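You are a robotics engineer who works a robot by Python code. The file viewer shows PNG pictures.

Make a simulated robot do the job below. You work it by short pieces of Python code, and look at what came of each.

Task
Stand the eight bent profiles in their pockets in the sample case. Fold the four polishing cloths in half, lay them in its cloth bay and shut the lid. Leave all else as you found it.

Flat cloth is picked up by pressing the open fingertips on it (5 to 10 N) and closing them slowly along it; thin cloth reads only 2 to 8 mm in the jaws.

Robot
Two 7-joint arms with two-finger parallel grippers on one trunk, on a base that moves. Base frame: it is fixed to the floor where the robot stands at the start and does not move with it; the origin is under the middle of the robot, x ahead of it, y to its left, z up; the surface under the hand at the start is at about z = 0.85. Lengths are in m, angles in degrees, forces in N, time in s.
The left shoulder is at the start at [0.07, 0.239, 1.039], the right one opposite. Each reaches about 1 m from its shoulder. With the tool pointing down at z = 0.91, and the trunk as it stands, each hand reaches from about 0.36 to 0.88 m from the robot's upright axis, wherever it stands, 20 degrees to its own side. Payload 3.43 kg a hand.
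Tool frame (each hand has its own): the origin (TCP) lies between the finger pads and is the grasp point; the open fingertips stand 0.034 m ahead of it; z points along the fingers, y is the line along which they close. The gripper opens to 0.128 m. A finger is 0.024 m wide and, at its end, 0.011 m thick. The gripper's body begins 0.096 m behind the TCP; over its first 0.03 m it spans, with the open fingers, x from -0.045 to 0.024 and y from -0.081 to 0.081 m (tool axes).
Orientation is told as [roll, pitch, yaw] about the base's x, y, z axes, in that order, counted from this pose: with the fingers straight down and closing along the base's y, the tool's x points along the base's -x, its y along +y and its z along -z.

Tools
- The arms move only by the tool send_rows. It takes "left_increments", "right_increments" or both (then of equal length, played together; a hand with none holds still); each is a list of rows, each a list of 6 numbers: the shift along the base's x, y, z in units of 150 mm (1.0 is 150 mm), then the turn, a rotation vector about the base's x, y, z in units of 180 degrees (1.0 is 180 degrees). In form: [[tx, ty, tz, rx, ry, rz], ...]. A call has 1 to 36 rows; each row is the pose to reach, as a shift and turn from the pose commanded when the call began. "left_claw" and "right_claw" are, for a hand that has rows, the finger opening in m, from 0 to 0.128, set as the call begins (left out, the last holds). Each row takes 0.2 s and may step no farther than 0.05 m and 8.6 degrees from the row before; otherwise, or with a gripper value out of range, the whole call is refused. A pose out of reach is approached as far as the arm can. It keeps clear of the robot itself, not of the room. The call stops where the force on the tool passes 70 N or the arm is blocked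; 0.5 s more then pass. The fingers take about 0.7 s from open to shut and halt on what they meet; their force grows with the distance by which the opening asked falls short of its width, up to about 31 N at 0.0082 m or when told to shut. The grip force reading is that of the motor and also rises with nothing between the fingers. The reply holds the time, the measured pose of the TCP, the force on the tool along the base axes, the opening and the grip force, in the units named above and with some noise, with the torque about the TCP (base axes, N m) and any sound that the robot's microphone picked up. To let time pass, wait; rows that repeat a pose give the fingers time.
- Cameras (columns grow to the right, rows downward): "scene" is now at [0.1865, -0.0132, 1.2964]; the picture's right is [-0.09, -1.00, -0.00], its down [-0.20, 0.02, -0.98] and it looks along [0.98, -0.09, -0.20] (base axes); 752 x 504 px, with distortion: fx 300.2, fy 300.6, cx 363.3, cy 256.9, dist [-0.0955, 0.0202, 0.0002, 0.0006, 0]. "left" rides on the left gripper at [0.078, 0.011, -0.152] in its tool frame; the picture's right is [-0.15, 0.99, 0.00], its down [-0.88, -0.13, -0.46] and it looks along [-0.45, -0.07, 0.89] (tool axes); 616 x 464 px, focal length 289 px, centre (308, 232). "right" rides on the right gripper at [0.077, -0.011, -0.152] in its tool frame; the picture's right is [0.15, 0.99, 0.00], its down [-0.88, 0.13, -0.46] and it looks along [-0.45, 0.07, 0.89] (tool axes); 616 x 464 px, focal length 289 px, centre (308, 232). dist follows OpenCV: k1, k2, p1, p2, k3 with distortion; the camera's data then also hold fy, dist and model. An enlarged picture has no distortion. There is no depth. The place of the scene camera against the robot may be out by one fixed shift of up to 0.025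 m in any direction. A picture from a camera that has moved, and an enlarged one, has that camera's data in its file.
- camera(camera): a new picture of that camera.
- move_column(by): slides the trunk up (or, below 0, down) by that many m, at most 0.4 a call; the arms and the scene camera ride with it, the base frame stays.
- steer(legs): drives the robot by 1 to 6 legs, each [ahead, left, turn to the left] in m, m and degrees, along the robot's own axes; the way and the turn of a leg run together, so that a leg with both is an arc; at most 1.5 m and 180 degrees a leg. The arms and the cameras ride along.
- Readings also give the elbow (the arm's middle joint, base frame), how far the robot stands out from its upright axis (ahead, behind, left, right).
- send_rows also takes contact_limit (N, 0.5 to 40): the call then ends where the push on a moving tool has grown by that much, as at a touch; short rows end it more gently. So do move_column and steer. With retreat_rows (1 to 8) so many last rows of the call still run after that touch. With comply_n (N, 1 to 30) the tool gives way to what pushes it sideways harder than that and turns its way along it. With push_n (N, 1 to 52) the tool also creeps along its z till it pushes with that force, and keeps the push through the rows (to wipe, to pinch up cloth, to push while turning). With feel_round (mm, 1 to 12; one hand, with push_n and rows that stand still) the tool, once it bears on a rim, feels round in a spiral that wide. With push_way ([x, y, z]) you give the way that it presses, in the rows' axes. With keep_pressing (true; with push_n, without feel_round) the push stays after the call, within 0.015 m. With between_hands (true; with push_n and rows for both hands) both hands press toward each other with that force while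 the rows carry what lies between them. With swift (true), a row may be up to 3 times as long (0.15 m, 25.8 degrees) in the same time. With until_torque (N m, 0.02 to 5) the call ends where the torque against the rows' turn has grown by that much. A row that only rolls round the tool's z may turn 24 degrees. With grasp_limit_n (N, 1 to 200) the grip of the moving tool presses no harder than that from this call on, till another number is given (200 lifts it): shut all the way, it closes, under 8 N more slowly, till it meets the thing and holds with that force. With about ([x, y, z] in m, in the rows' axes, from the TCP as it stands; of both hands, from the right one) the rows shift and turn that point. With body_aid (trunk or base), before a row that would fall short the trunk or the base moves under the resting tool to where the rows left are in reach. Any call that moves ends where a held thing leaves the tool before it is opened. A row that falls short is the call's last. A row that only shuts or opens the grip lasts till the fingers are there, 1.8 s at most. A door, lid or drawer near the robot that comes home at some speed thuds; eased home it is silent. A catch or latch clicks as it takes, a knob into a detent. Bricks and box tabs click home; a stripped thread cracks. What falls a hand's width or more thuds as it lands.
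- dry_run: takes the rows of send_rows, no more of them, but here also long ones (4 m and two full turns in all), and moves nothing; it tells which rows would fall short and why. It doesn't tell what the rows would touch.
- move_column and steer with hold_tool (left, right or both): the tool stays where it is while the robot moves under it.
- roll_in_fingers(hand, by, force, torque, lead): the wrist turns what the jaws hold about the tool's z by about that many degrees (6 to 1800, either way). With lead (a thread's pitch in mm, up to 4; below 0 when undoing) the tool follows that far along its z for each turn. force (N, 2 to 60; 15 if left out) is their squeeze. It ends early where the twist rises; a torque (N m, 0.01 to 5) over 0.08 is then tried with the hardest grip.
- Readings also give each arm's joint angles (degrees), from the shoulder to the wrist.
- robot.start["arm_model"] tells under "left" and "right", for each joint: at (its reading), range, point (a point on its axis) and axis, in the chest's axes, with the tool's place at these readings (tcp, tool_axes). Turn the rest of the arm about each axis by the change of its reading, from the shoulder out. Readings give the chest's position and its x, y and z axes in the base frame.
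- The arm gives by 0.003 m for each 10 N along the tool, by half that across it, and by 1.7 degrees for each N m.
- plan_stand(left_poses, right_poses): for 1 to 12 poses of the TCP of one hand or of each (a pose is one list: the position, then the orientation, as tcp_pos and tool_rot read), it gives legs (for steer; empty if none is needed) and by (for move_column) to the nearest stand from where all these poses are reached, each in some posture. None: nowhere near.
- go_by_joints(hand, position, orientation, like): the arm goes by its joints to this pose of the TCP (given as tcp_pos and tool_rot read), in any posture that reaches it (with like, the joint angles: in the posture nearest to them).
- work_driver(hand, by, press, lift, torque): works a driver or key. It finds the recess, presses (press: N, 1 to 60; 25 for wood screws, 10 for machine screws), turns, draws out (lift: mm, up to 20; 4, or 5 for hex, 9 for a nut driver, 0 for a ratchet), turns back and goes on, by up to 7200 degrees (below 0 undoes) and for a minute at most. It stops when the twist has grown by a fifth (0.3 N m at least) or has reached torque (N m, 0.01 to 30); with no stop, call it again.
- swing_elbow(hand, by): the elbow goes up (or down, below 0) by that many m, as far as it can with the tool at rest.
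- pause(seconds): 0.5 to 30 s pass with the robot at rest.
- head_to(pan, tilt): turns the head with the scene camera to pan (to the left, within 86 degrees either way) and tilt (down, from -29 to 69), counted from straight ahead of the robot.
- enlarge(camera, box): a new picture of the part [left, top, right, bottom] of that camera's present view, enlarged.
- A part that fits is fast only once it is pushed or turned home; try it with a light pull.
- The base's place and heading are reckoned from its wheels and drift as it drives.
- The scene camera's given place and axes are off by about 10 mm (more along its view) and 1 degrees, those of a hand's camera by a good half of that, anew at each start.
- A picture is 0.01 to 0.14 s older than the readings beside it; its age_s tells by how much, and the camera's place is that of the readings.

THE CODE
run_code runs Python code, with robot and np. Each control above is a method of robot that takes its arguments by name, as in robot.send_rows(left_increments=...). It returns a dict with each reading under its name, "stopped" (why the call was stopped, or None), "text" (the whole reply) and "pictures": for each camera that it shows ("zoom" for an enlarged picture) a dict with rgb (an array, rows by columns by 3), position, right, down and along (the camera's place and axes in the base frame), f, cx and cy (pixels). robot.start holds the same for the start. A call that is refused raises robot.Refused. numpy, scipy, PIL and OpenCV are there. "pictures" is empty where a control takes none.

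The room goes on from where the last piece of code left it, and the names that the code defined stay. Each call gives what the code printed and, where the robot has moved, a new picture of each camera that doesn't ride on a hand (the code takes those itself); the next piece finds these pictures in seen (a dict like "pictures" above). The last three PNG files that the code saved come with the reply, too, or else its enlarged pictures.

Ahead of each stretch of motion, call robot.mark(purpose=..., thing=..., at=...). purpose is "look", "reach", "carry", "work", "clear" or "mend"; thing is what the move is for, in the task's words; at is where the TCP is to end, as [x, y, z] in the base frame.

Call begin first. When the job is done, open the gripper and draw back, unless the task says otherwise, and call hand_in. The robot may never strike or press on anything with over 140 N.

Request:
begin()

```text
The code runs in /workdir/runs/start0.
t: 0.0
left_tcp_pos: [0.6519, 0.1584, 1.2708]
left_tool_rot: [0.1, 0.1, 0.0]
left_contact_force: [0.0, 0.0, 0.0]
left_torque: [0.0, 0.0, 0.0]
left_opening: 0.128
left_finger_force: 0.0
left_joint angles: [137.9, 7.0, -123.7, 35.8, 137.8, -115.0, 25.1]
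left_elbow: [0.371, 0.265, 1.345]
right_tcp_pos: [0.4343, -0.2922, 1.2886]
right_tool_rot: [0.1, 0.0, -0.2]
right_contact_force: [0.0, 0.0, 0.0]
right_torque: [0.0, 0.0, 0.0]
right_opening: 0.128
right_finger_force: 0.0
right_joint angles: [164.7, 36.4, -126.6, 85.8, -36.4, 110.9, -139.7]
right_elbow: [0.184, -0.473, 1.381]
trunk travel left (down, up): [-0.519, 0.421]
robot x, y, heading: [-0.0, 0.0021, -0.4]
stands out: [0.71, 0.3, 0.35, 0.56]
chest position: [0.0036, -0.0009, 1.0386]
chest axes: [[1.0, 0.0, -0.0035], [0.0, 1.0, 0.0008], [0.0035, -0.0008, 1.0]]
head pan, tilt: [-5.3, 11.2]
at 0 s; pictures: scene
```

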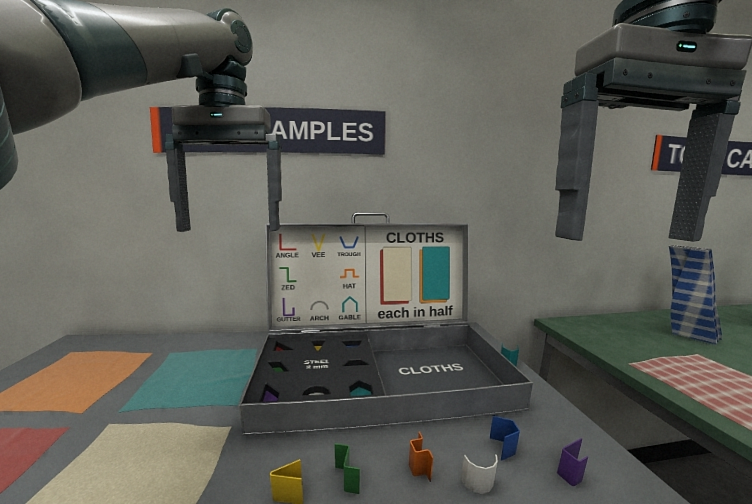

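```python
import json
from PIL import Image
print(robot.start.keys())
for k,v in robot.start.items():
    if k not in('pictures',): print(k, v)
for k,v in robot.start['pictures'].items(): print(k,{a:b for a,b in v.items() if a!='rgb'})
for c in ['left','right']:
    r=robot.camera(camera=c)
    p=r['pictures'][c]
    print({a:b for a,b in p.items() if a!='rgb'})
    Image.fromarray(p['rgb']).save(f'{c}0.png')
print([m for m in dir(robot) if not m.startswith('_')])
```

```text
dict_keys(['stopped', 'text', 't', 'left_tcp_pos', 'left_tool_rot', 'left_contact_force', 'left_torque', 'left_opening', 'left_finger_force', 'left_joint angles', 'left_elbow', 'right_tcp_pos', 'right_tool_rot', 'right_contact_force', 'right_torque', 'right_opening', 'right_finger_force', 'right_joint angles', 'right_elbow', 'trunk travel left (down, up)', 'robot x, y, heading', 'stands out', 'chest position', 'chest axes', 'head pan, tilt', 'pictures', 'arm_model'])
stopped None
text t: 0.0
left_tcp_pos: [0.6519, 0.1584, 1.2708]
left_tool_rot: [0.1, 0.1, 0.0]
left_contact_force: [0.0, 0.0, 0.0]
left_torque: [0.0, 0.0, 0.0]
left_opening: 0.128
left_finger_force: 0.0
left_joint angles: [137.9, 7.0, -123.7, 35.8, 137.8, -115.0, 25.1]
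left_elbow: [0.371, 0.265, 1.345]
right_tcp_pos: [0.4343, -0.2922, 1.2886]
right_tool_rot: [0.1, 0.0, -0.2]
right_contact_force: [0.0, 0.0, 0.0]
right_torque: [0.0, 0.0, 0.0]
right_opening: 0.128
right_finger_force: 0.0
right_joint angles: [164.7, 36.4, -126.6, 85.8, -36.4, 110.9, -139.7]
right_elbow: [0.184, -0.473, 1.381]
trunk travel left (down, up): [-0.519, 0.421]
robot x, y, heading: [-0.0, 0.0021, -0.4]
stands out: [0.71, 0.3, 0.35, 0.56]
chest position: [0.0036, -0.0009, 1.0386]
chest axes: [[1.0, 0.0, -0.0035], [0.0, 1.0, 0.0008], [0.0035, -0.0008, 1.0]]
head pan, tilt: [-5.3, 11.2]
t 0.0
left_tcp_pos [0.6519, 0.1584, 1.2708]
left_tool_rot [0.1, 0.1, 0.0]
left_contact_force [0.0, 0.0, 0.0]
left_torque [0.0, 0.0, 0.0]
left_opening 0.128
left_finger_force 0.0
left_joint angles [137.9, 7.0, -123.7, 35.8, 137.8, -115.0, 25.1]
left_elbow [0.371, 0.265, 1.345]
right_tcp_pos [0.4343, -0.2922, 1.2886]
right_tool_rot [0.1, 0.0, -0.2]
right_contact_force [0.0, 0.0, 0.0]
right_torque [0.0, 0.0, 0.0]
right_opening 0.128
right_finger_force 0.0
right_joint angles [164.7, 36.4, -126.6, 85.8, -36.4, 110.9, -139.7]
right_elbow [0.184, -0.473, 1.381]
trunk travel left (down, up) [-0.519, 0.421]
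robot x, y, heading [-0.0, 0.0021, -0.4]
stands out [0.71, 0.3, 0.35, 0.56]
chest position [0.0036, -0.0009, 1.0386]
chest axes [[1.0, 0.0, -0.0035], [0.0, 1.0, 0.0008], [0.0035, -0.0008, 1.0]]
head pan, tilt [-5.3, 11.2]
arm_model {'left': {'at': [137.9, 6.98, -123.7, 35.78, 137.78, -114.95, 25.11], 'range': [[-66.0, 170.0], [-23.0, 147.0], [-147.0, 147.0], [2.0, 144.0], [-164.0, 164.0], [-115.0, 115.0], [-172.0, 172.0]], 'point': [[0.0664, 0.1641, 0.0005], [0.0664, 0.2403, 0.0004], [0.1516, 0.256, 0.0953], [0.366, 0.2656, 0.3072], [0.4542, 0.2485, 0.3751], [0.6415, 0.1606, 0.4729], [0.6419, 0.1606, 0.4179]], 'axis': [[0.0, -1.0, 0.0008], [-0.7443, 0.0005, 0.6678], [-0.6629, -0.1221, -0.7387], [0.5742, 0.5503, -0.6062], [-0.8187, 0.3839, -0.427], [-0.4237, -0.9058, -0.0019], [-0.0059, 0.0007, 1.0]], 'slides': [False, False, False, False, False, False, False], 'tcp': [0.6429, 0.1605, 0.2369], 'tool_axes': [[-1.0, -0.0007, -0.0059], [-0.0007, 1.0, -0.0007], [0.0059, -0.0007, -1.0]]}, 'right': {'at': [164.73, 36.44, -126.56, 85.83, -36.39, 110.89, -139.72], 'range': [[-66.0, 170.0], [-23.0, 147.0], [-147.0, 147.0], [2.0, 144.0], [-164.0, 164.0], [-115.0, 115.0], [-172.0, 172.0]], 'point': [[0.0664, -0.1624, 0.0007], [0.0664, -0.2386, 0.0008], [0.0933, -0.3149, 0.1007], [0.1788, -0.4717, 0.3437], [0.2607, -0.4278, 0.4072], [0.4238, -0.2901, 0.4898], [0.4242, -0.2901, 0.4348]], 'axis': [[0.0, -1.0, 0.0008], [0.9656, -0.0002, -0.26], [0.2092, -0.5934, 0.7773], [-0.6836, 0.4796, 0.5501], [0.7126, 0.6016, 0.361], [-0.6439, 0.7651, -0.0039], [0.0062, 0.0001, -1.0]], 'slides': [False, False, False, False, False, False, False], 'tcp': [0.4253, -0.29, 0.2538], 'tool_axes': [[-1.0, 0.0035, -0.0062], [0.0035, 1.0, 0.0001], [0.0062, 0.0001, -1.0]]}}
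scene {'position': array([ 0.1865, -0.0132,  1.2964]), 'right': array([-9.160e-02, -9.958e-01, -5.000e-04]), 'down': array([-0.1972,  0.0186, -0.9802]), 'along': array([ 0.9761, -0.0897, -0.1981]), 'f': 300.2, 'cx': 363.3, 'cy': 256.9, 'fy': 300.6, 'dist': array([-0.0955,  0.0202,  0.0002,  0.0006,  0.    ]), 'model': 'radial', 'age_s': 0.083}
right {'position': array([ 0.3579, -0.3043,  1.4412]), 'right': array([-0.1439,  0.9895,  0.0026]), 'down': array([0.8814, 0.127 , 0.455 ]), 'along': array([ 0.4499,  0.0677, -0.8905]), 'f': 289.4, 'cx': 308.0, 'cy': 232.0, 'age_s': 0.075}
left {'position': array([0.5749, 0.1695, 1.4234]), 'right': array([0.1449, 0.9894, 0.0018]), 'down': array([ 0.8813, -0.1298,  0.4544]), 'along': array([ 0.4498, -0.0643, -0.8908]), 'f': 289.4, 'cx': 308.0, 'cy': 232.0, 'age_s': 0.072}
{'position': array([0.5749, 0.1695, 1.4234]), 'right': array([0.1449, 0.9894, 0.0018]), 'down': array([ 0.8813, -0.1298,  0.4544]), 'along': array([ 0.4498, -0.0643, -0.8908]), 'f': 289.4, 'cx': 308.0, 'cy': 232.0, 'age_s': 0.072}
{'position': array([ 0.3579, -0.3043,  1.4412]), 'right': array([-0.1439,  0.9895,  0.0026]), 'down': array([0.8814, 0.127 , 0.455 ]), 'along': array([ 0.4499,  0.0677, -0.8905]), 'f': 289.4, 'cx': 308.0, 'cy': 232.0, 'age_s': 0.075}
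['Refused', 'start']
at 0 s; pictures: left0.png, right0.png
```

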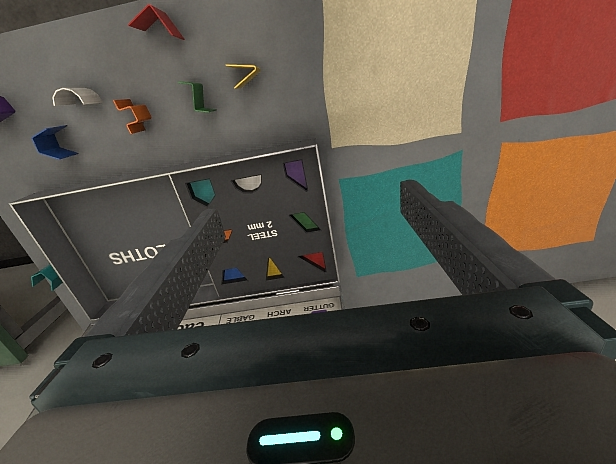

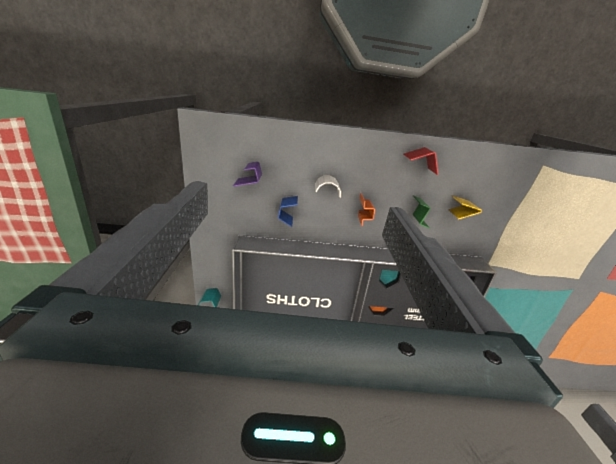

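```python
import cv2
def save(p,name,scale=1):
    im=Image.fromarray(p['rgb'])
    if scale!=1: im=im.resize((int(im.width*scale),int(im.height*scale)),Image.LANCZOS)
    im.save(name)
def zoom(cam,box,name=None):
    r=robot.enlarge(camera=cam,box=list(map(int,box)))
    p=r['pictures']['zoom']
    if name: save(p,name)
    return p
z1=zoom('scene',[255,200,485,340],'a.png')
z2=zoom('left',[160,135,350,310],'b.png')
z3=zoom('left',[0,0,280,180],'c.png')
for z in (z1,z2,z3): print(z['rgb'].shape,{a:b for a,b in z.items() if a!='rgb'})
```

```text
(503, 752, 3) {'position': array([ 0.1865, -0.0132,  1.2964]), 'right': array([-9.160e-02, -9.958e-01, -5.000e-04]), 'down': array([-0.1972,  0.0186, -0.9802]), 'along': array([ 0.9761, -0.0897, -0.1981]), 'f': 960.7, 'cx': 353.8, 'cy': 208.5, 'age_s': 0.083}
(464, 616, 3) {'position': array([0.5749, 0.1695, 1.4234]), 'right': array([0.1449, 0.9894, 0.0018]), 'down': array([ 0.8813, -0.1298,  0.4544]), 'along': array([ 0.4498, -0.0643, -0.8908]), 'f': 767.4, 'cx': 448.5, 'cy': 257.2, 'age_s': 0.072}
(464, 616, 3) {'position': array([0.5749, 0.1695, 1.4234]), 'right': array([0.1449, 0.9894, 0.0018]), 'down': array([ 0.8813, -0.1298,  0.4544]), 'along': array([ 0.4498, -0.0643, -0.8908]), 'f': 636.7, 'cx': 677.6, 'cy': 510.4, 'age_s': 0.072}
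at 0 s; pictures: a.png, b.png, c.png
```

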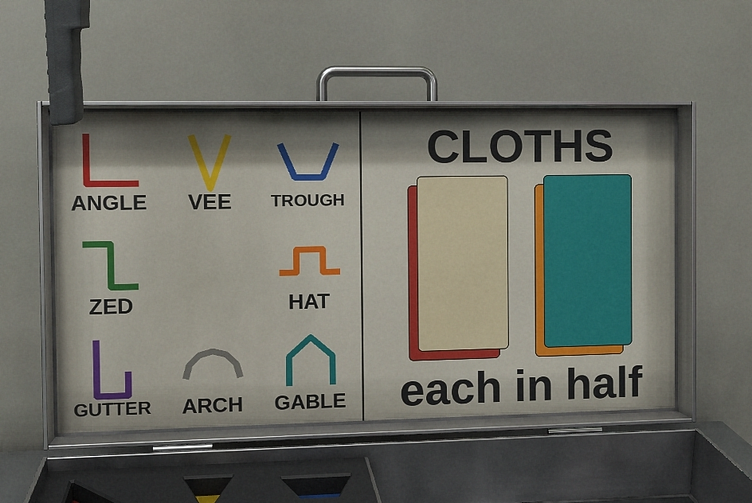

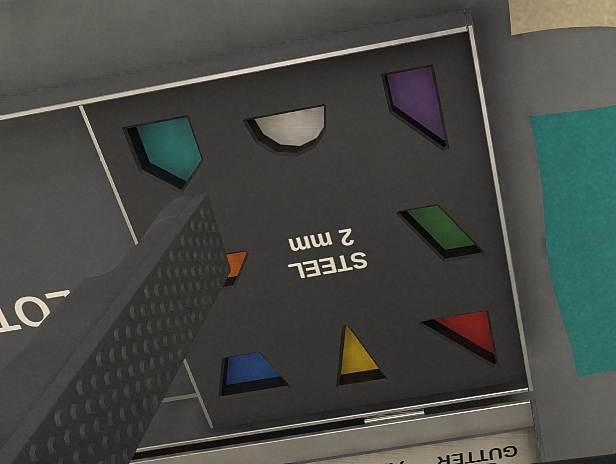

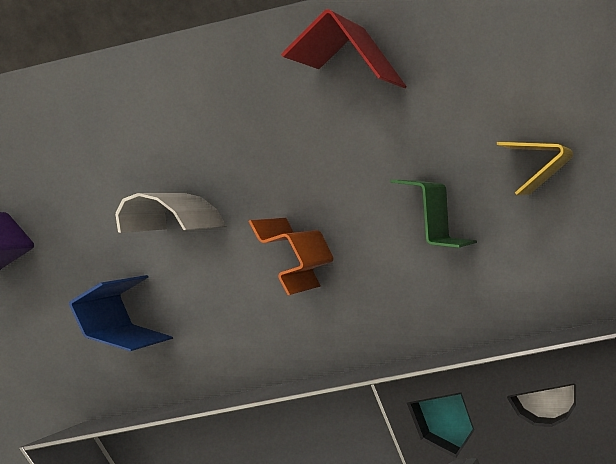

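```python
S0=robot.start['pictures']['scene']
L0=robot.camera(camera='left')['pictures']['left']
R0=robot.camera(camera='right')['pictures']['right']
zr=zoom('right',[180,130,500,320],'a.png')
robot.mark(purpose='look',thing='sample case, profiles and cloths',at=[0.65,0.16,1.27])
r=robot.head_to(pan=5,tilt=40)
print(r['text'])
```

```text
t: 1.3
left_tcp_pos: [0.6517, 0.1584, 1.2713]
left_tool_rot: [0.1, 0.1, 0.0]
left_contact_force: [0.1, -0.4, -0.1]
left_torque: [0.07, 0.02, -0.01]
left_opening: 0.128
left_finger_force: 0.1
left_joint angles: [137.9, 6.9, -123.7, 35.5, 137.7, -115.2, 25.0]
left_elbow: [0.371, 0.264, 1.345]
right_tcp_pos: [0.4341, -0.2921, 1.2886]
right_tool_rot: [0.1, 0.1, -0.2]
right_contact_force: [0.0, -0.1, -0.1]
right_torque: [0.02, 0.0, 0.0]
right_opening: 0.128
right_finger_force: 0.0
right_joint angles: [164.7, 36.5, -126.5, 85.8, -36.3, 110.9, -139.7]
right_elbow: [0.184, -0.473, 1.381]
trunk travel left (down, up): [-0.519, 0.421]
robot x, y, heading: [-0.0, 0.0021, -0.4]
stands out: [0.71, 0.3, 0.35, 0.56]
chest position: [0.0036, -0.0009, 1.0386]
chest axes: [[1.0, 0.0, -0.0035], [0.0, 1.0, 0.0008], [0.0035, -0.0008, 1.0]]
head pan, tilt: [5.0, 39.9]
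at 1 s; pictures: scene, a.png
```

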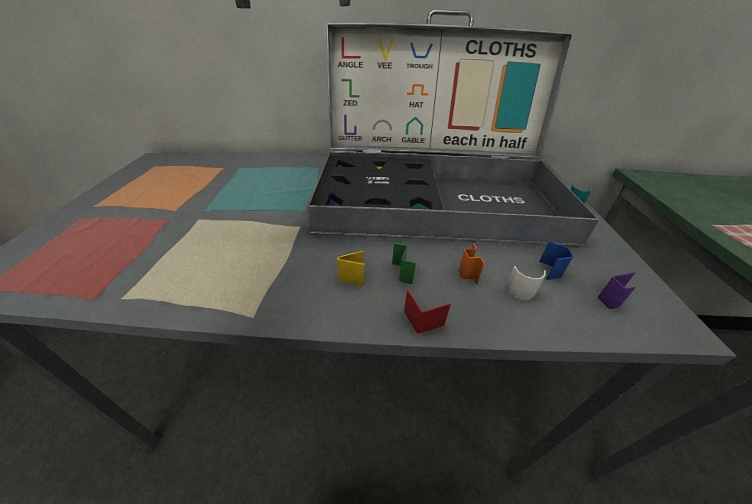

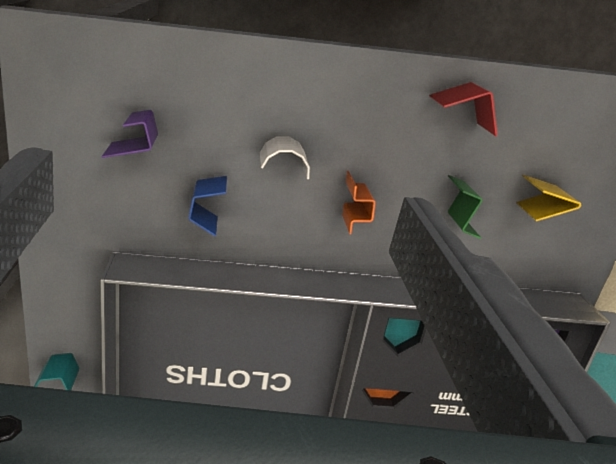

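```python
S1=seen['scene']
print({a:b for a,b in S1.items() if a!='rgb'})
s_a=zoom('scene',[320,220,500,345],'a.png')
s_b=zoom('scene',[480,170,660,330],'b.png')
s_c=zoom('scene',[300,130,480,250],'c.png')
```

```text
{'position': array([0.1697, 0.0091, 1.233 ]), 'right': array([ 0.0873, -0.9962, -0.0011]), 'down': array([-0.6418, -0.0554, -0.7649]), 'along': array([ 0.7619,  0.0675, -0.6442]), 'f': 300.2, 'cx': 363.3, 'cy': 256.9, 'fy': 300.6, 'dist': array([-0.0955,  0.0202,  0.0002,  0.0006,  0.    ]), 'model': 'radial', 'age_s': 0.086}
at 1 s; pictures: a.png, b.png, c.png
```

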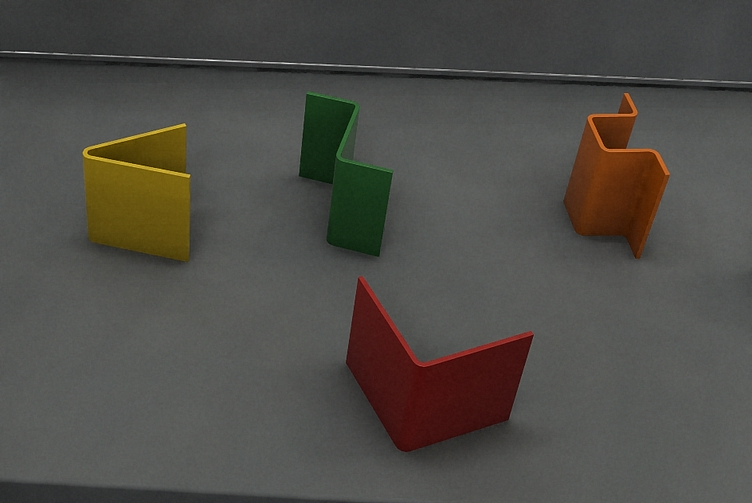

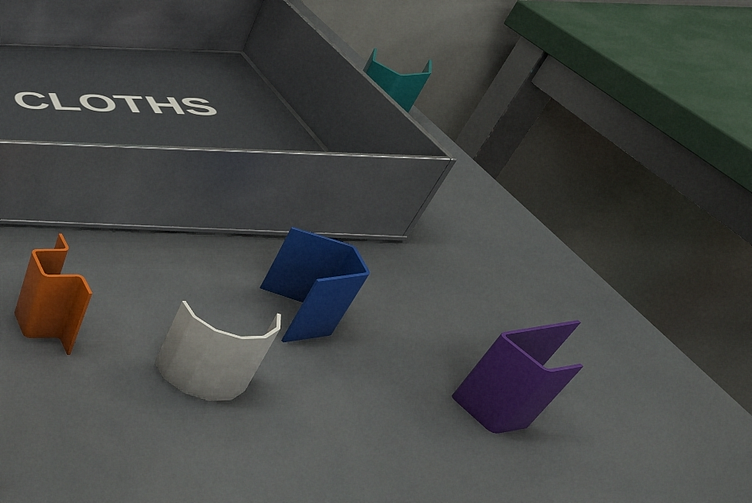

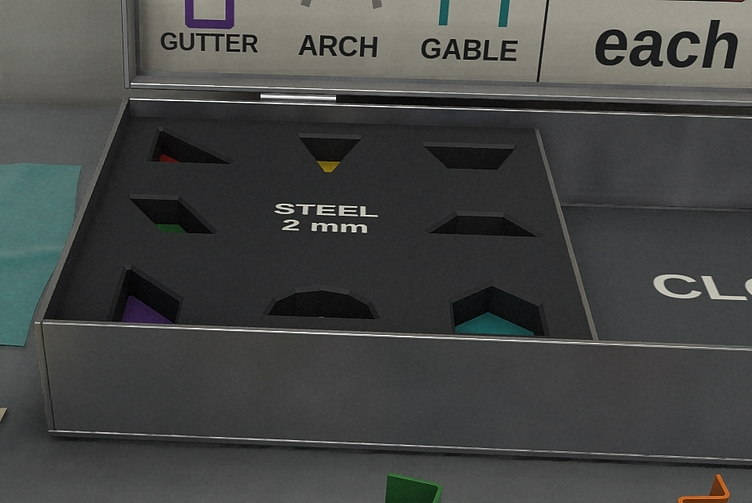

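```python
s_d=zoom('scene',[0,130,330,340],'a.png')
s_e=zoom('scene',[420,120,620,260],'b.png')
s_f=zoom('scene',[300,0,600,170],'c.png')
```

```text
at 1 s; pictures: a.png, b.png, c.png
```

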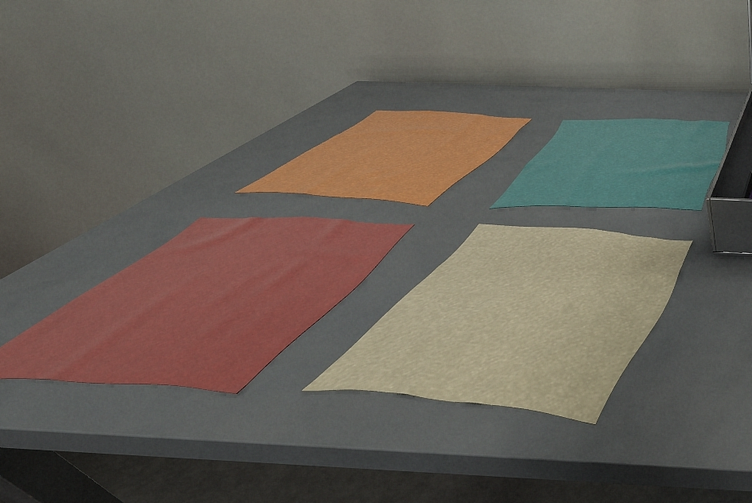

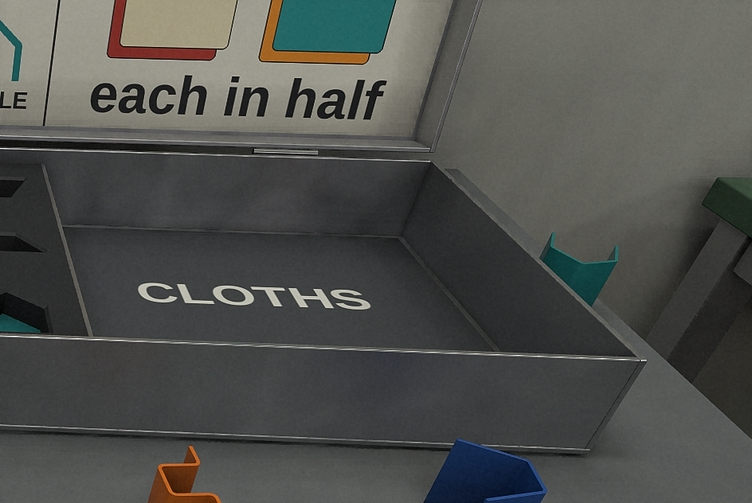

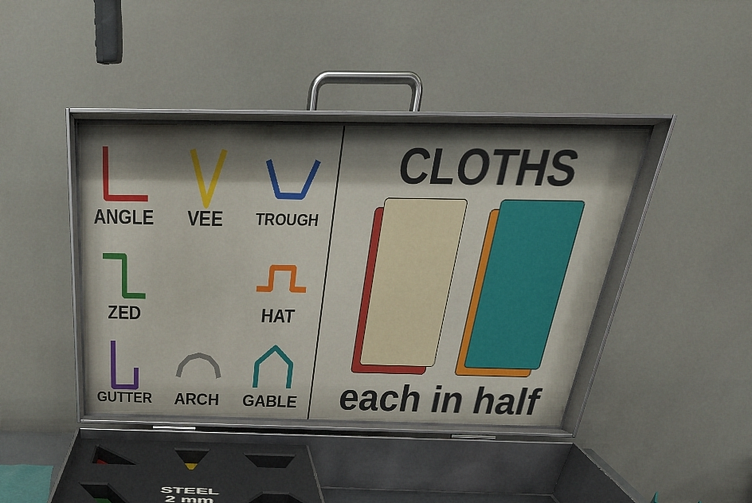

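```python
def ray(p,u,v):
    x=(u-p['cx'])/p['f']; y=(v-p['cy'])/p.get('fy',p['f'])
    if 'dist' in p and np.any(p['dist']):
        K=np.array([[p['f'],0,p['cx']],[0,p.get('fy',p['f']),p['cy']],[0,0,1]])
        q=cv2.undistortPointsIter(np.array([[[u,v]]],float),K,np.array(p['dist']),None,None,(3,50,1e-9))[0,0]
        x,y=q
    d=p['along']+x*p['right']+y*p['down']
    return np.array(p['position'],float),d/np.linalg.norm(d)
def onz(p,u,v,z):
    o,d=ray(p,u,v); return o+d*(z-o[2])/d[2]
def tri(obs):
    A=np.zeros((3,3));b=np.zeros(3);R=[]
    for p,u,v in obs:
        o,d=ray(p,u,v);M=np.eye(3)-np.outer(d,d);A+=M;b+=M@o;R.append((o,M))
    X=np.linalg.solve(A,b)
    return X,[round(float(np.linalg.norm(M@(X-o)))*1000,1) for o,M in R]
def proj(p,X):
    X=np.asarray(X,float);D=X-p['position']
    z=D@p['along'];x=D@p['right']/z;y=D@p['down']/z
    if 'dist' in p and np.any(p['dist']):
        k1,k2,p1,p2,k3=p['dist'];r2=x*x+y*y;s=1+k1*r2+k2*r2*r2+k3*r2**3
        x,y=x*s+2*p1*x*y+p2*(r2+2*x*x),y*s+p1*(r2+2*y*y)+2*p2*x*y
    return np.stack([p['cx']+p['f']*x,p['cy']+p.get('fy',p['f'])*y],-1)
np.set_printoptions(precision=4,suppress=True,linewidth=150)
# correspondences
T={
'red tipA top':[(s_a,360,278),(z3,406,87),(zr,496,134)],
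'red tipB top':[(s_a,532,333),(z3,283,56),(zr,430,96)],
'red corner top':[(s_a,420,365),(z3,330,11),(zr,492,92)],
'vee apex top':[(s_a,85,152),(z3,562,148),(zr,580,204)],
'vee near tip top':[(s_a,190,176),(z3,497,143),(zr,526,177)],
'vee far tip top':[(s_a,186,125),(z3,516,193),(zr,531,220)],
'hat near tip':[(s_a,668,173),(z3,250,220),(zr,348,171)],
'hat far tip':[(s_a,626,94),(z3,290,294),(zr,350,233)],
'case FR rim':[(s_e,646,361),(z3,21,449),(zr,102,280)],
'case FL rim':[(s_c,36,323),(z2,471,27),(zr,604,323)],
'cream NR':[(s_d,596,424),(R0,542,167)],
'cream FR':[(s_d,693,241),(L0,333,147),(R0,489,266)],
'cream FL':[(s_d,478,224),(L0,461,133)],
'red FR':[(s_d,413,225),(L0,500,121)],
'teal NL':[(s_d,491,208),(L0,463,151)],
'gable pocket apex':[(s_c,492,286),(z2,184,194),(zr,400,353)],
'gutter pocket tip':[(s_c,128,265),(z2,448,153)],
'red pocket tip':[(s_c,160,128),(z2,496,364)],
'vee pocket apex':[(s_c,328,173),(z2,345,322)],
}
for k,o in T.items(): print(k,*tri(o))
```

```text
red tipA top [ 0.4852 -0.0233  0.8893] [13.8, 13.1, 11.1]
red tipB top [ 0.4582 -0.0958  0.8911] [14.3, 8.6, 15.3]
red corner top [ 0.4403 -0.0482  0.8997] [7.8, 6.3, 7.6]
vee apex top [0.5397 0.0858 0.9025] [9.4, 6.6, 10.3]
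vee near tip top [0.5289 0.0354 0.891 ] [18.1, 9.3, 20.9]
vee far tip top [0.5645 0.0445 0.8994] [9.8, 7.6, 10.3]
hat near tip [ 0.548  -0.1614  0.8955] [14.3, 8.5, 16.5]
hat far tip [ 0.606  -0.1499  0.9003] [8.1, 7.1, 6.6]
case FR rim [ 0.6889 -0.4135  0.9204] [5.9, 5.3, 3.5]
case FL rim [0.6691 0.164  0.9214] [10.3, 7.4, 11.8]
cream NR [0.4413 0.1988 0.86  ] [8.7, 8.7]
cream FR [0.6882 0.1945 0.8595] [8.6, 7.8, 9.0]
cream FL [0.6936 0.4328 0.8741] [1.2, 1.2]
red FR [0.682  0.4988 0.8766] [0.6, 0.6]
teal NL [0.7278 0.438  0.8736] [2.9, 2.9]
gable pocket apex [ 0.7543 -0.0568  0.9078] [9.2, 7.3, 8.8]
gutter pocket tip [0.7511 0.1388 0.9205] [6.0, 6.0]
red pocket tip [0.9288 0.1498 0.9237] [7.3, 7.3]
vee pocket apex [0.8757 0.0387 0.9199] [7.4, 7.4]
at 1 s; pictures: none, as the robot has not moved
```

```python
import time, pickle
SIZE={'left':(616,464),'right':(616,464),'scene':(752,504)}
def hires(cam,box=None,s=4):
    """stitched enlarged picture, pinhole, scale s (hand cameras)"""
    W,H=SIZE[cam]
    if box is None: box=[0,0,W,H]
    base=robot.camera(camera=cam)['pictures'][cam]
    l,t,r_,b=[int(round(v)) for v in box]
    l=max(l,0);t=max(t,0);r_=min(r_,W);b=min(b,H)
    out=np.zeros((int((b-t)*s),int((r_-l)*s),3),np.uint8)
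    P={k:base[k] for k in('position','right','down','along')}
    P.update(f=base['f']*s,cx=(base['cx']-l)*s,cy=(base['cy']-t)*s)
    tw,th=int(W/s),int(H/s)
    def starts(a,b_,w,mx):
        n=max(1,int(np.ceil((b_-a-w)/(w-4)))+1)
        if n==1: return [min(a,mx-w)]
        return [int(round(x)) for x in np.linspace(a,b_-w,n)]
    for y in starts(t,b,th,H):
        for x in starts(l,r_,tw,W):
            z=robot.enlarge(camera=cam,box=[x,y,x+tw,y+th])['pictures']['zoom']
            k=P['f']/z['f']
            # pixel centres at +0.5
            M=np.array([[k,0,P['cx']-0.5-k*(z['cx']-0.5)],[0,k,P['cy']-0.5-k*(z['cy']-0.5)]])
            w=cv2.warpAffine(z['rgb'],M,out.shape[1::-1],flags=cv2.INTER_CUBIC,borderMode=cv2.BORDER_REPLICATE)
            m=cv2.warpAffine(np.ones(z['rgb'].shape[:2],np.uint8),M,out.shape[1::-1],flags=cv2.INTER_NEAREST)>0
            out[m]=w[m]
    P['rgb']=out
    return P
t0=time.time()
LH0=hires('left',s=4); RH0=hires('right',[100,90,616,400],s=4)
print(time.time()-t0,LH0['rgb'].shape,RH0['rgb'].shape)
Image.fromarray(LH0['rgb'][:1400,:1500]).save('a.png')
Image.fromarray(RH0['rgb'][100:1050,300:1700]).save('b.png')
print({a:b for a,b in LH0.items() if a!='rgb'},{a:b for a,b in RH0.items() if a!='rgb'})
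```

```text
34.646246671676636 (1856, 2464, 3) (1240, 2064, 3)
{'position': array([0.5749, 0.1695, 1.4239]), 'right': array([0.145 , 0.9894, 0.0025]), 'down': array([ 0.8818, -0.1303,  0.4532]), 'along': array([ 0.4487, -0.0636, -0.8914]), 'f': 1157.6, 'cx': 1232.0, 'cy': 928.0} {'position': array([ 0.3578, -0.3043,  1.4413]), 'right': array([-0.1439,  0.9895,  0.0035]), 'down': array([0.8819, 0.1267, 0.4542]), 'along': array([ 0.449 ,  0.0684, -0.8909]), 'f': 1157.6, 'cx': 832.0, 'cy': 568.0}
at 1 s; pictures: a.png, b.png
```

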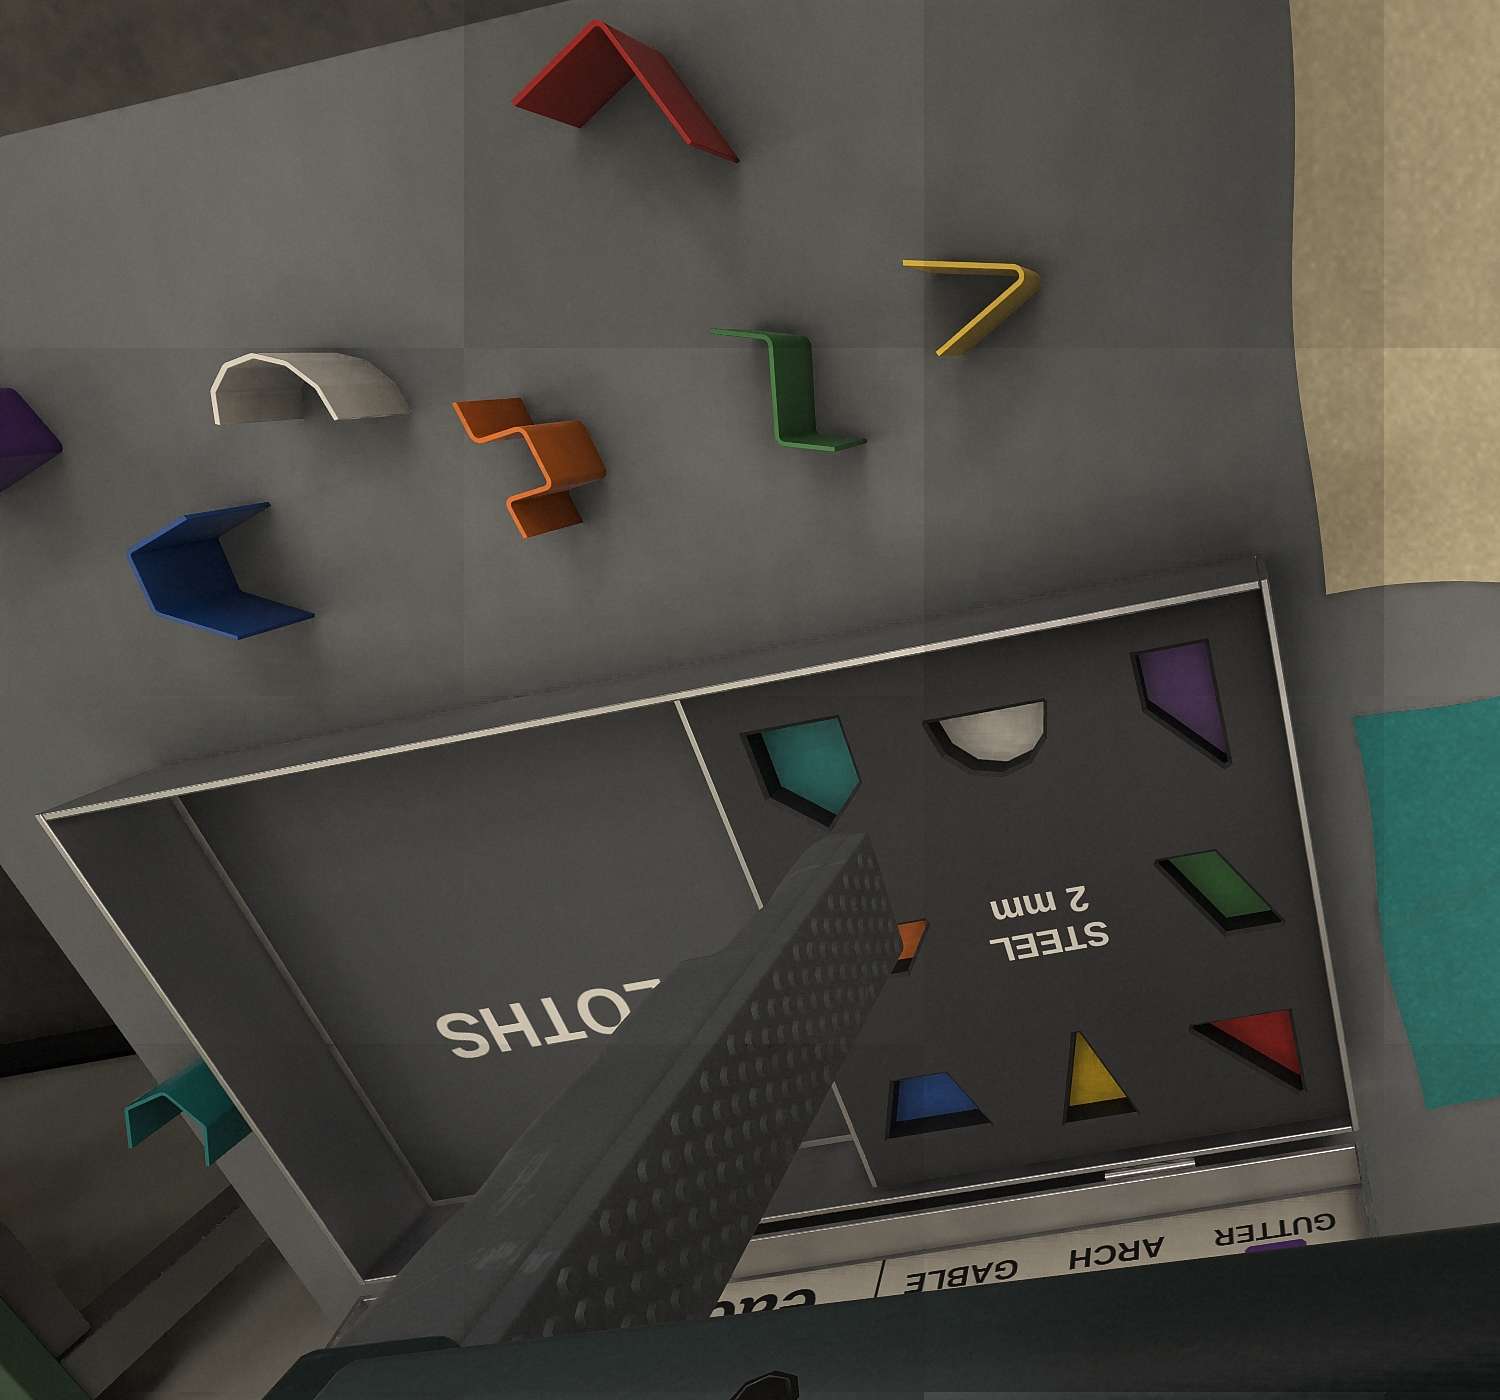

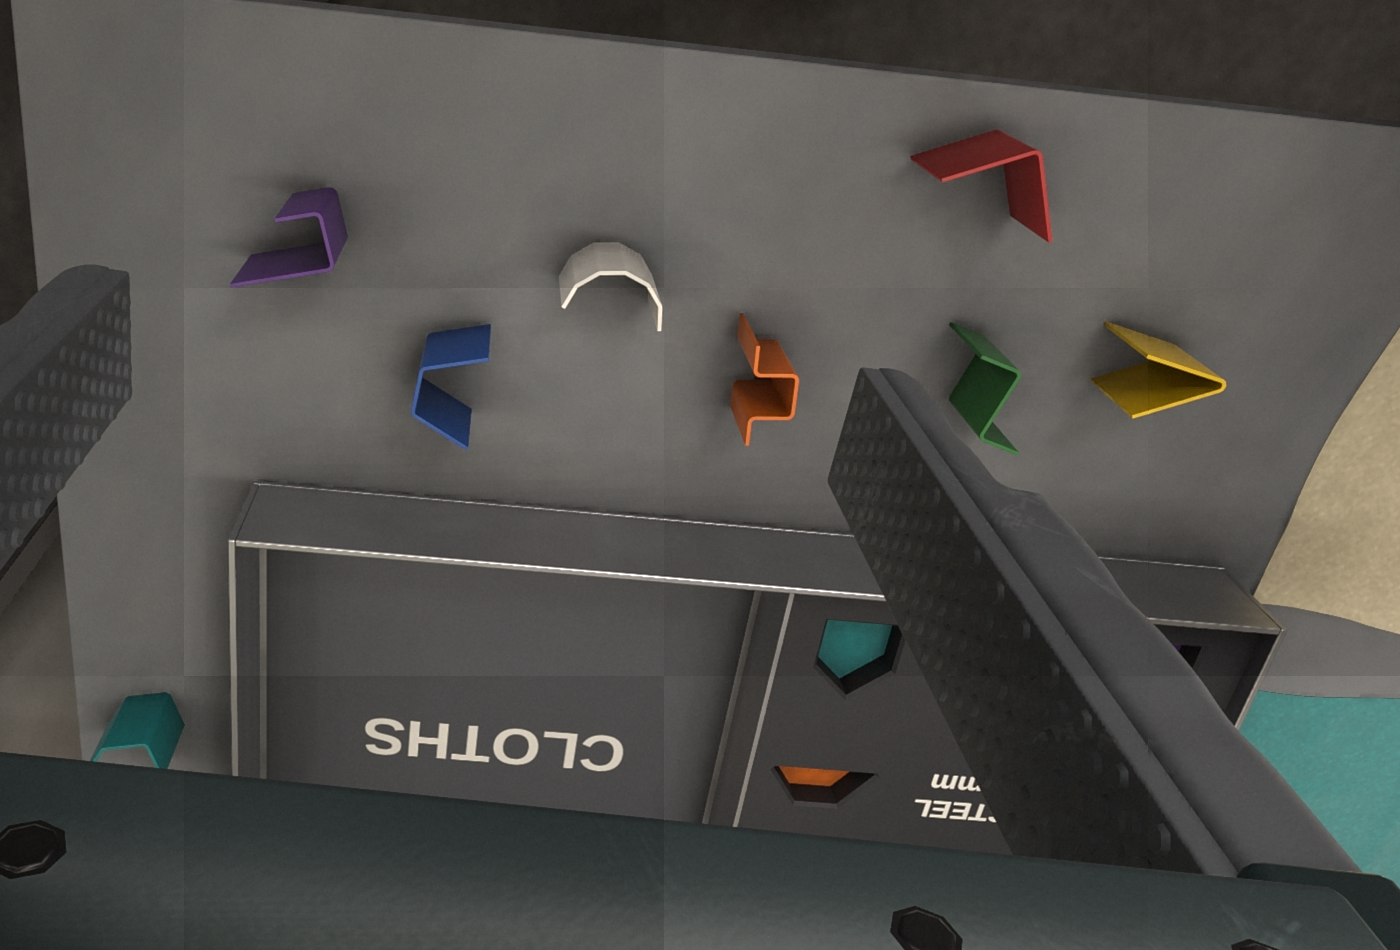

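```python
from scipy.optimize import least_squares
from scipy.spatial.transform import Rotation as Rot
def corr(p,c):
    """camera with mount correction c (t in cam axes m, rotvec in cam axes rad)"""
    A=np.stack([p['right'],p['down'],p['along']],1)
    U,_,Vt=np.linalg.svd(A);A=U@Vt
    B=A@Rot.from_rotvec(c[3:6]).as_matrix()
    q=dict(p);q['position']=np.array(p['position'])+A@c[:3];q['right'],q['down'],q['along']=B.T
    return q
OBS=[] # (camname,pic,pointname,u,v)
def add(cam,p,d,off=(0,0)):
    for k,(u,v) in d.items(): OBS.append((cam,p,k,u+off[0],v+off[1]))
add('left',LH0,{'red_c_t':(597,21),'red_B_t':(513,102),'red_A_t':(690,144),'red_A_b':(739,161),'red_B_b':(581,127),
'vee_n_t':(903,263),'vee_f_t':(938,353),'zed_n_t':(710,330),'zed_f_t':(835,449),'zed_f_b':(866,440),
'hat_n_t':(454,403),'hat_f_t':(526,537),'hat_n_b':(521,398),'hat_f_b':(583,521),'arch_r_t':(217,424),'arch_l_t':(336,419),'arch_l_b':(410,413),
'tr_n_t':(185,517),'tr_f_t':(240,637),'tr_n_b':(270,504),'tr_f_b':(314,615),'FR_r':(37,816),'FL_r':(1267,580),'BL_r':(1357,1131),'BR_r':(362,1283),
'gab_r_t':(131,1147),'gab_l_t':(208,1165),'pgab_apex_f':(831,831),'pgab_r_f':(740,733),'pgut_tip_f':(1232,770),'pred_tip_f':(1305,1091),'pred_r_f':(1189,1026),'pred_c_f':(1293,1009),
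'pzed_1_f':(1285,922),'pzed_2_f':(1225,933),'pzed_3_f':(1154,860),'ptr_1_f':(885,1139),'ptr_2_f':(995,1123),'pvee_1_f':(1062,1124),'pvee_2_f':(1139,1112)})
add('right',RH0,{'red_c_t':(1041,152),'red_B_t':(942,180),'red_A_t':(1050,240),'red_B_b':(910,157),'red_A_b':(1010,215),
'vee_n_t':(1148,356),'vee_f_t':(1133,416),'vee_n_b':(1104,323),'vee_f_b':(1092,380),'zed_n_t':(981,356),'zed_f_t':(1018,452),'zed_n_b':(950,323),
'hat_n_t':(757,346),'hat_f_t':(747,445),'hat_n_b':(742,313),'arch_r_t':(563,307),'arch_l_t':(659,330),'tr_n_t':(489,357),'tr_f_t':(468,447),'tr_n_b':(490,325),'tr_f_b':(471,409),
'gut_s_t':(275,219),'gut_l_t':(230,284),'FR_r':(229,540),'FL_r':(1283,630),'pgab_apex_f':(845,696),'phat_r_f':(772,766),'phat_l_f':(879,773)},(300,100))
add('scene',s_a,{'red_c_t':(420,366),'red_A_t':(360,278),'red_B_t':(532,333),'red_A_b':(346,362),'red_B_b':(509,419),'vee_n_t':(190,176),'vee_f_t':(186,125),'vee_n_b':(189,260),
'zed_n_t':(392,170),'zed_f_t':(307,94),'zed_n_b':(379,256),'zed_f_b':(299,176),'hat_n_t':(668,173),'hat_f_t':(626,94),'hat_n_b':(639,257)})
add('scene',s_b,{'arch_l_t':(184,301),'arch_r_t':(279,314),'tr_n_t':(315,280),'tr_f_t':(292,229),'tr_n_b':(282,341),'tr_f_b':(261,287),'gut_s_t':(581,366),'gut_l_t':(579,321),'FR_r':(455,160),'gab_l_t':(374,49),'gab_r_t':(431,61)})
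add('scene',s_c,{'FL_r':(36,323),'BL_r':(129,99),'pgab_apex_f':(492,286),'pgut_tip_f':(128,265),'pred_tip_f':(160,128),'pred_r_f':(233,163),'pred_c_f':(149,162),'pzed_1_f':(129,195),'pzed_2_f':(180,196),'pzed_3_f':(217,233),
'ptr_1_f':(516,146),'ptr_2_f':(423,142),'pvee_1_f':(362,136),'pvee_2_f':(298,133),'phat_r_f':(538,236),'phat_l_f':(426,232)})
add('scene',s_e,{'BR_r':(433,161)})
def BA(OBS,verbose=True,tprior=(0.85,0.01)):
    names=sorted({o[2] for o in OBS})
    keys=sorted({n[:-2] for n in names}); lev=sorted({n[-1] for n in names})
    z0={'t':0.895,'b':0.85,'r':0.92,'f':0.905,'p':0.88}
    x0=[np.zeros(18),[z0[l] for l in lev]]
    for k in keys:
        o=[o for o in OBS if o[2][:-2]==k][0]; x0.append(onz(o[1],o[3],o[4],z0[o[2][-1]])[:2])
    x0=np.concatenate(x0); n0=18+len(lev)
    ci={'left':0,'right':1,'scene':2}
    pics={}
    for o in OBS: pics.setdefault(id(o[1]),[o[0],o[1],[]])[2].append(o)
    G=[(ci[c],p,np.array([n0+2*keys.index(o[2][:-2]) for o in L]),np.array([18+lev.index(o[2][-1]) for o in L]),np.array([o[3:5] for o in L],float),L) for c,p,L in pics.values()]
    sig=np.array(([0.004]*3+[0.008]*3)*2+[0.02]*3+[0.017]*3)
    def res(x):
        R=[]
        for c,p,ix,iz,uv,L in G:
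            q=corr(p,x[6*c:6*c+6]);X=np.stack([x[ix],x[ix+1],x[iz]],1)
            R.append(((proj(q,X)-uv)/1.5).ravel())
        R.append(x[:18]/sig);R.append([(x[18+lev.index('b')]-tprior[0])/tprior[1]])
        return np.concatenate(R)
    s=least_squares(res,x0,loss='soft_l1',x_scale=0.001)
    x=s.x;C={k:x[6*i:6*i+6] for k,i in ci.items()};Z=dict(zip(lev,x[18:n0]));P={k:x[n0+2*i:n0+2*i+2] for i,k in enumerate(keys)}
    if verbose:
        r=res(x);i=0
        for c,p,ix,iz,uv,L in G:
            e=r[i:i+2*len(L)].reshape(-1,2)*1.5;i+=2*len(L)
            print(L[0][0],len(L),'rms',np.sqrt((e**2).mean()).round(2),[(o[2],v.round(1)) for o,v in zip(L,e) if np.linalg.norm(v)>4])
        for k in C: print(k,(C[k][:3]*1000).round(1),np.degrees(C[k][3:]).round(2))
        print(Z)
    return C,Z,P
CAL,Z,P=BA(OBS)
for k in P: print(k,P[k])
```

```text
left 40 rms 0.72 []
right 28 rms 0.71 []
scene 15 rms 0.81 []
scene 11 rms 0.76 []
scene 16 rms 1.17 []
scene 1 rms 0.28 []
left [-2.4  2.   0.2] [0.41 0.36 0.07]
right [ 2.7 -0.3 -1.1] [-0.17  0.31  0.08]
scene [-4.9 15.8  3. ] [-0.16 -0.3  -0.86]
{'b': np.float64(0.8424234202701363), 'f': np.float64(0.8998317097323102), 'r': np.float64(0.9112633405945483), 't': np.float64(0.8922318423643432)}
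BL [0.9627 0.1836]
BR [ 0.9841 -0.3977]
FL [0.6672 0.1735]
FR [ 0.6903 -0.4106]
arch_l [ 0.5489 -0.2038]
arch_r [ 0.5437 -0.2537]
gab_l [ 0.903  -0.4622]
gab_r [ 0.8848 -0.4985]
gut_l [ 0.5556 -0.4179]
gut_s [ 0.5196 -0.3974]
hat_f [ 0.6053 -0.1449]
hat_n [ 0.5504 -0.1524]
pgab_apex [ 0.7552 -0.0517]
pgab_r [ 0.7022 -0.0783]
pgut_tip [0.7533 0.1455]
phat_l [ 0.8092 -0.0164]
phat_r [ 0.8127 -0.0811]
pred_c [0.8881 0.158 ]
pred_r [0.8905 0.1034]
pred_tip [0.9407 0.1589]
ptr_1 [ 0.9378 -0.0753]
ptr_2 [ 0.9366 -0.0136]
pvee_1 [0.9425 0.0241]
pvee_2 [0.9411 0.067 ]
pzed_1 [0.8372 0.1606]
pzed_2 [0.8389 0.1298]
pzed_3 [0.7939 0.1013]
red_A [ 0.4771 -0.0236]
red_B [ 0.4557 -0.0853]
red_c [ 0.4363 -0.044 ]
tr_f [ 0.6278 -0.2914]
tr_n [ 0.5763 -0.2868]
vee_f [0.5608 0.0518]
vee_n [0.5275 0.0464]
zed_f [ 0.5897 -0.0009]
zed_n [ 0.5395 -0.0377]
at 1 s; pictures: none, as the robot has not moved
```

```python
def C_(cam,p): return corr(p,CAL[cam])
def ortho(p,z,xr,yr,res=0.0005,gain=1.0,grid=None):
    """top-down view: up=+x, left=+y"""
    xs=np.arange(xr[1],xr[0],-res);ys=np.arange(yr[1],yr[0],-res)
    X,Y=np.meshgrid(xs,ys,indexing='ij');uv=proj(p,np.stack([X,Y,np.full_like(X,z)],-1)).astype(np.float32)-0.5
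    im=cv2.remap(p['rgb'],uv[...,0],uv[...,1],cv2.INTER_CUBIC)
    if gain!=1: im=np.clip(255*(im/255.)**(1/gain),0,255).astype(np.uint8)
    im=np.ascontiguousarray(im)
    if grid:
        for x in np.arange(np.ceil(xr[0]/grid)*grid,xr[1],grid):
            v=int(round((xr[1]-x)/res));cv2.line(im,(0,v),(12,v),(255,255,0),1);cv2.putText(im,f'{x:.2f}',(14,v+4),0,0.4,(255,255,0),1)
            for y in np.arange(np.ceil(yr[0]/grid)*grid,yr[1],grid):
                u=int(round((yr[1]-y)/res));cv2.drawMarker(im,(u,v),(255,255,0),cv2.MARKER_CROSS,5,1)
        for y in np.arange(np.ceil(yr[0]/grid)*grid,yr[1],grid):
            u=int(round((yr[1]-y)/res));cv2.putText(im,f'{y:.2f}',(u-16,12),0,0.4,(255,255,0),1)
    return im
def sv(im,name): Image.fromarray(im).save(name)
sv(ortho(C_('left',LH0),Z['f'],(0.66,0.99),(-0.13,0.2),0.00025,1.6,0.05),'a.png')
sv(ortho(C_('right',RH0),Z['t'],(0.40,0.68),(-0.45,0.12),0.0004,1.2,0.05),'b.png')
sv(ortho(C_('scene',S1),Z['b'],(0.3,1.2),(-0.65,0.9),0.00125,1.2,0.1),'c.png')
```

```text
at 1 s; pictures: a.png, b.png, c.png
```

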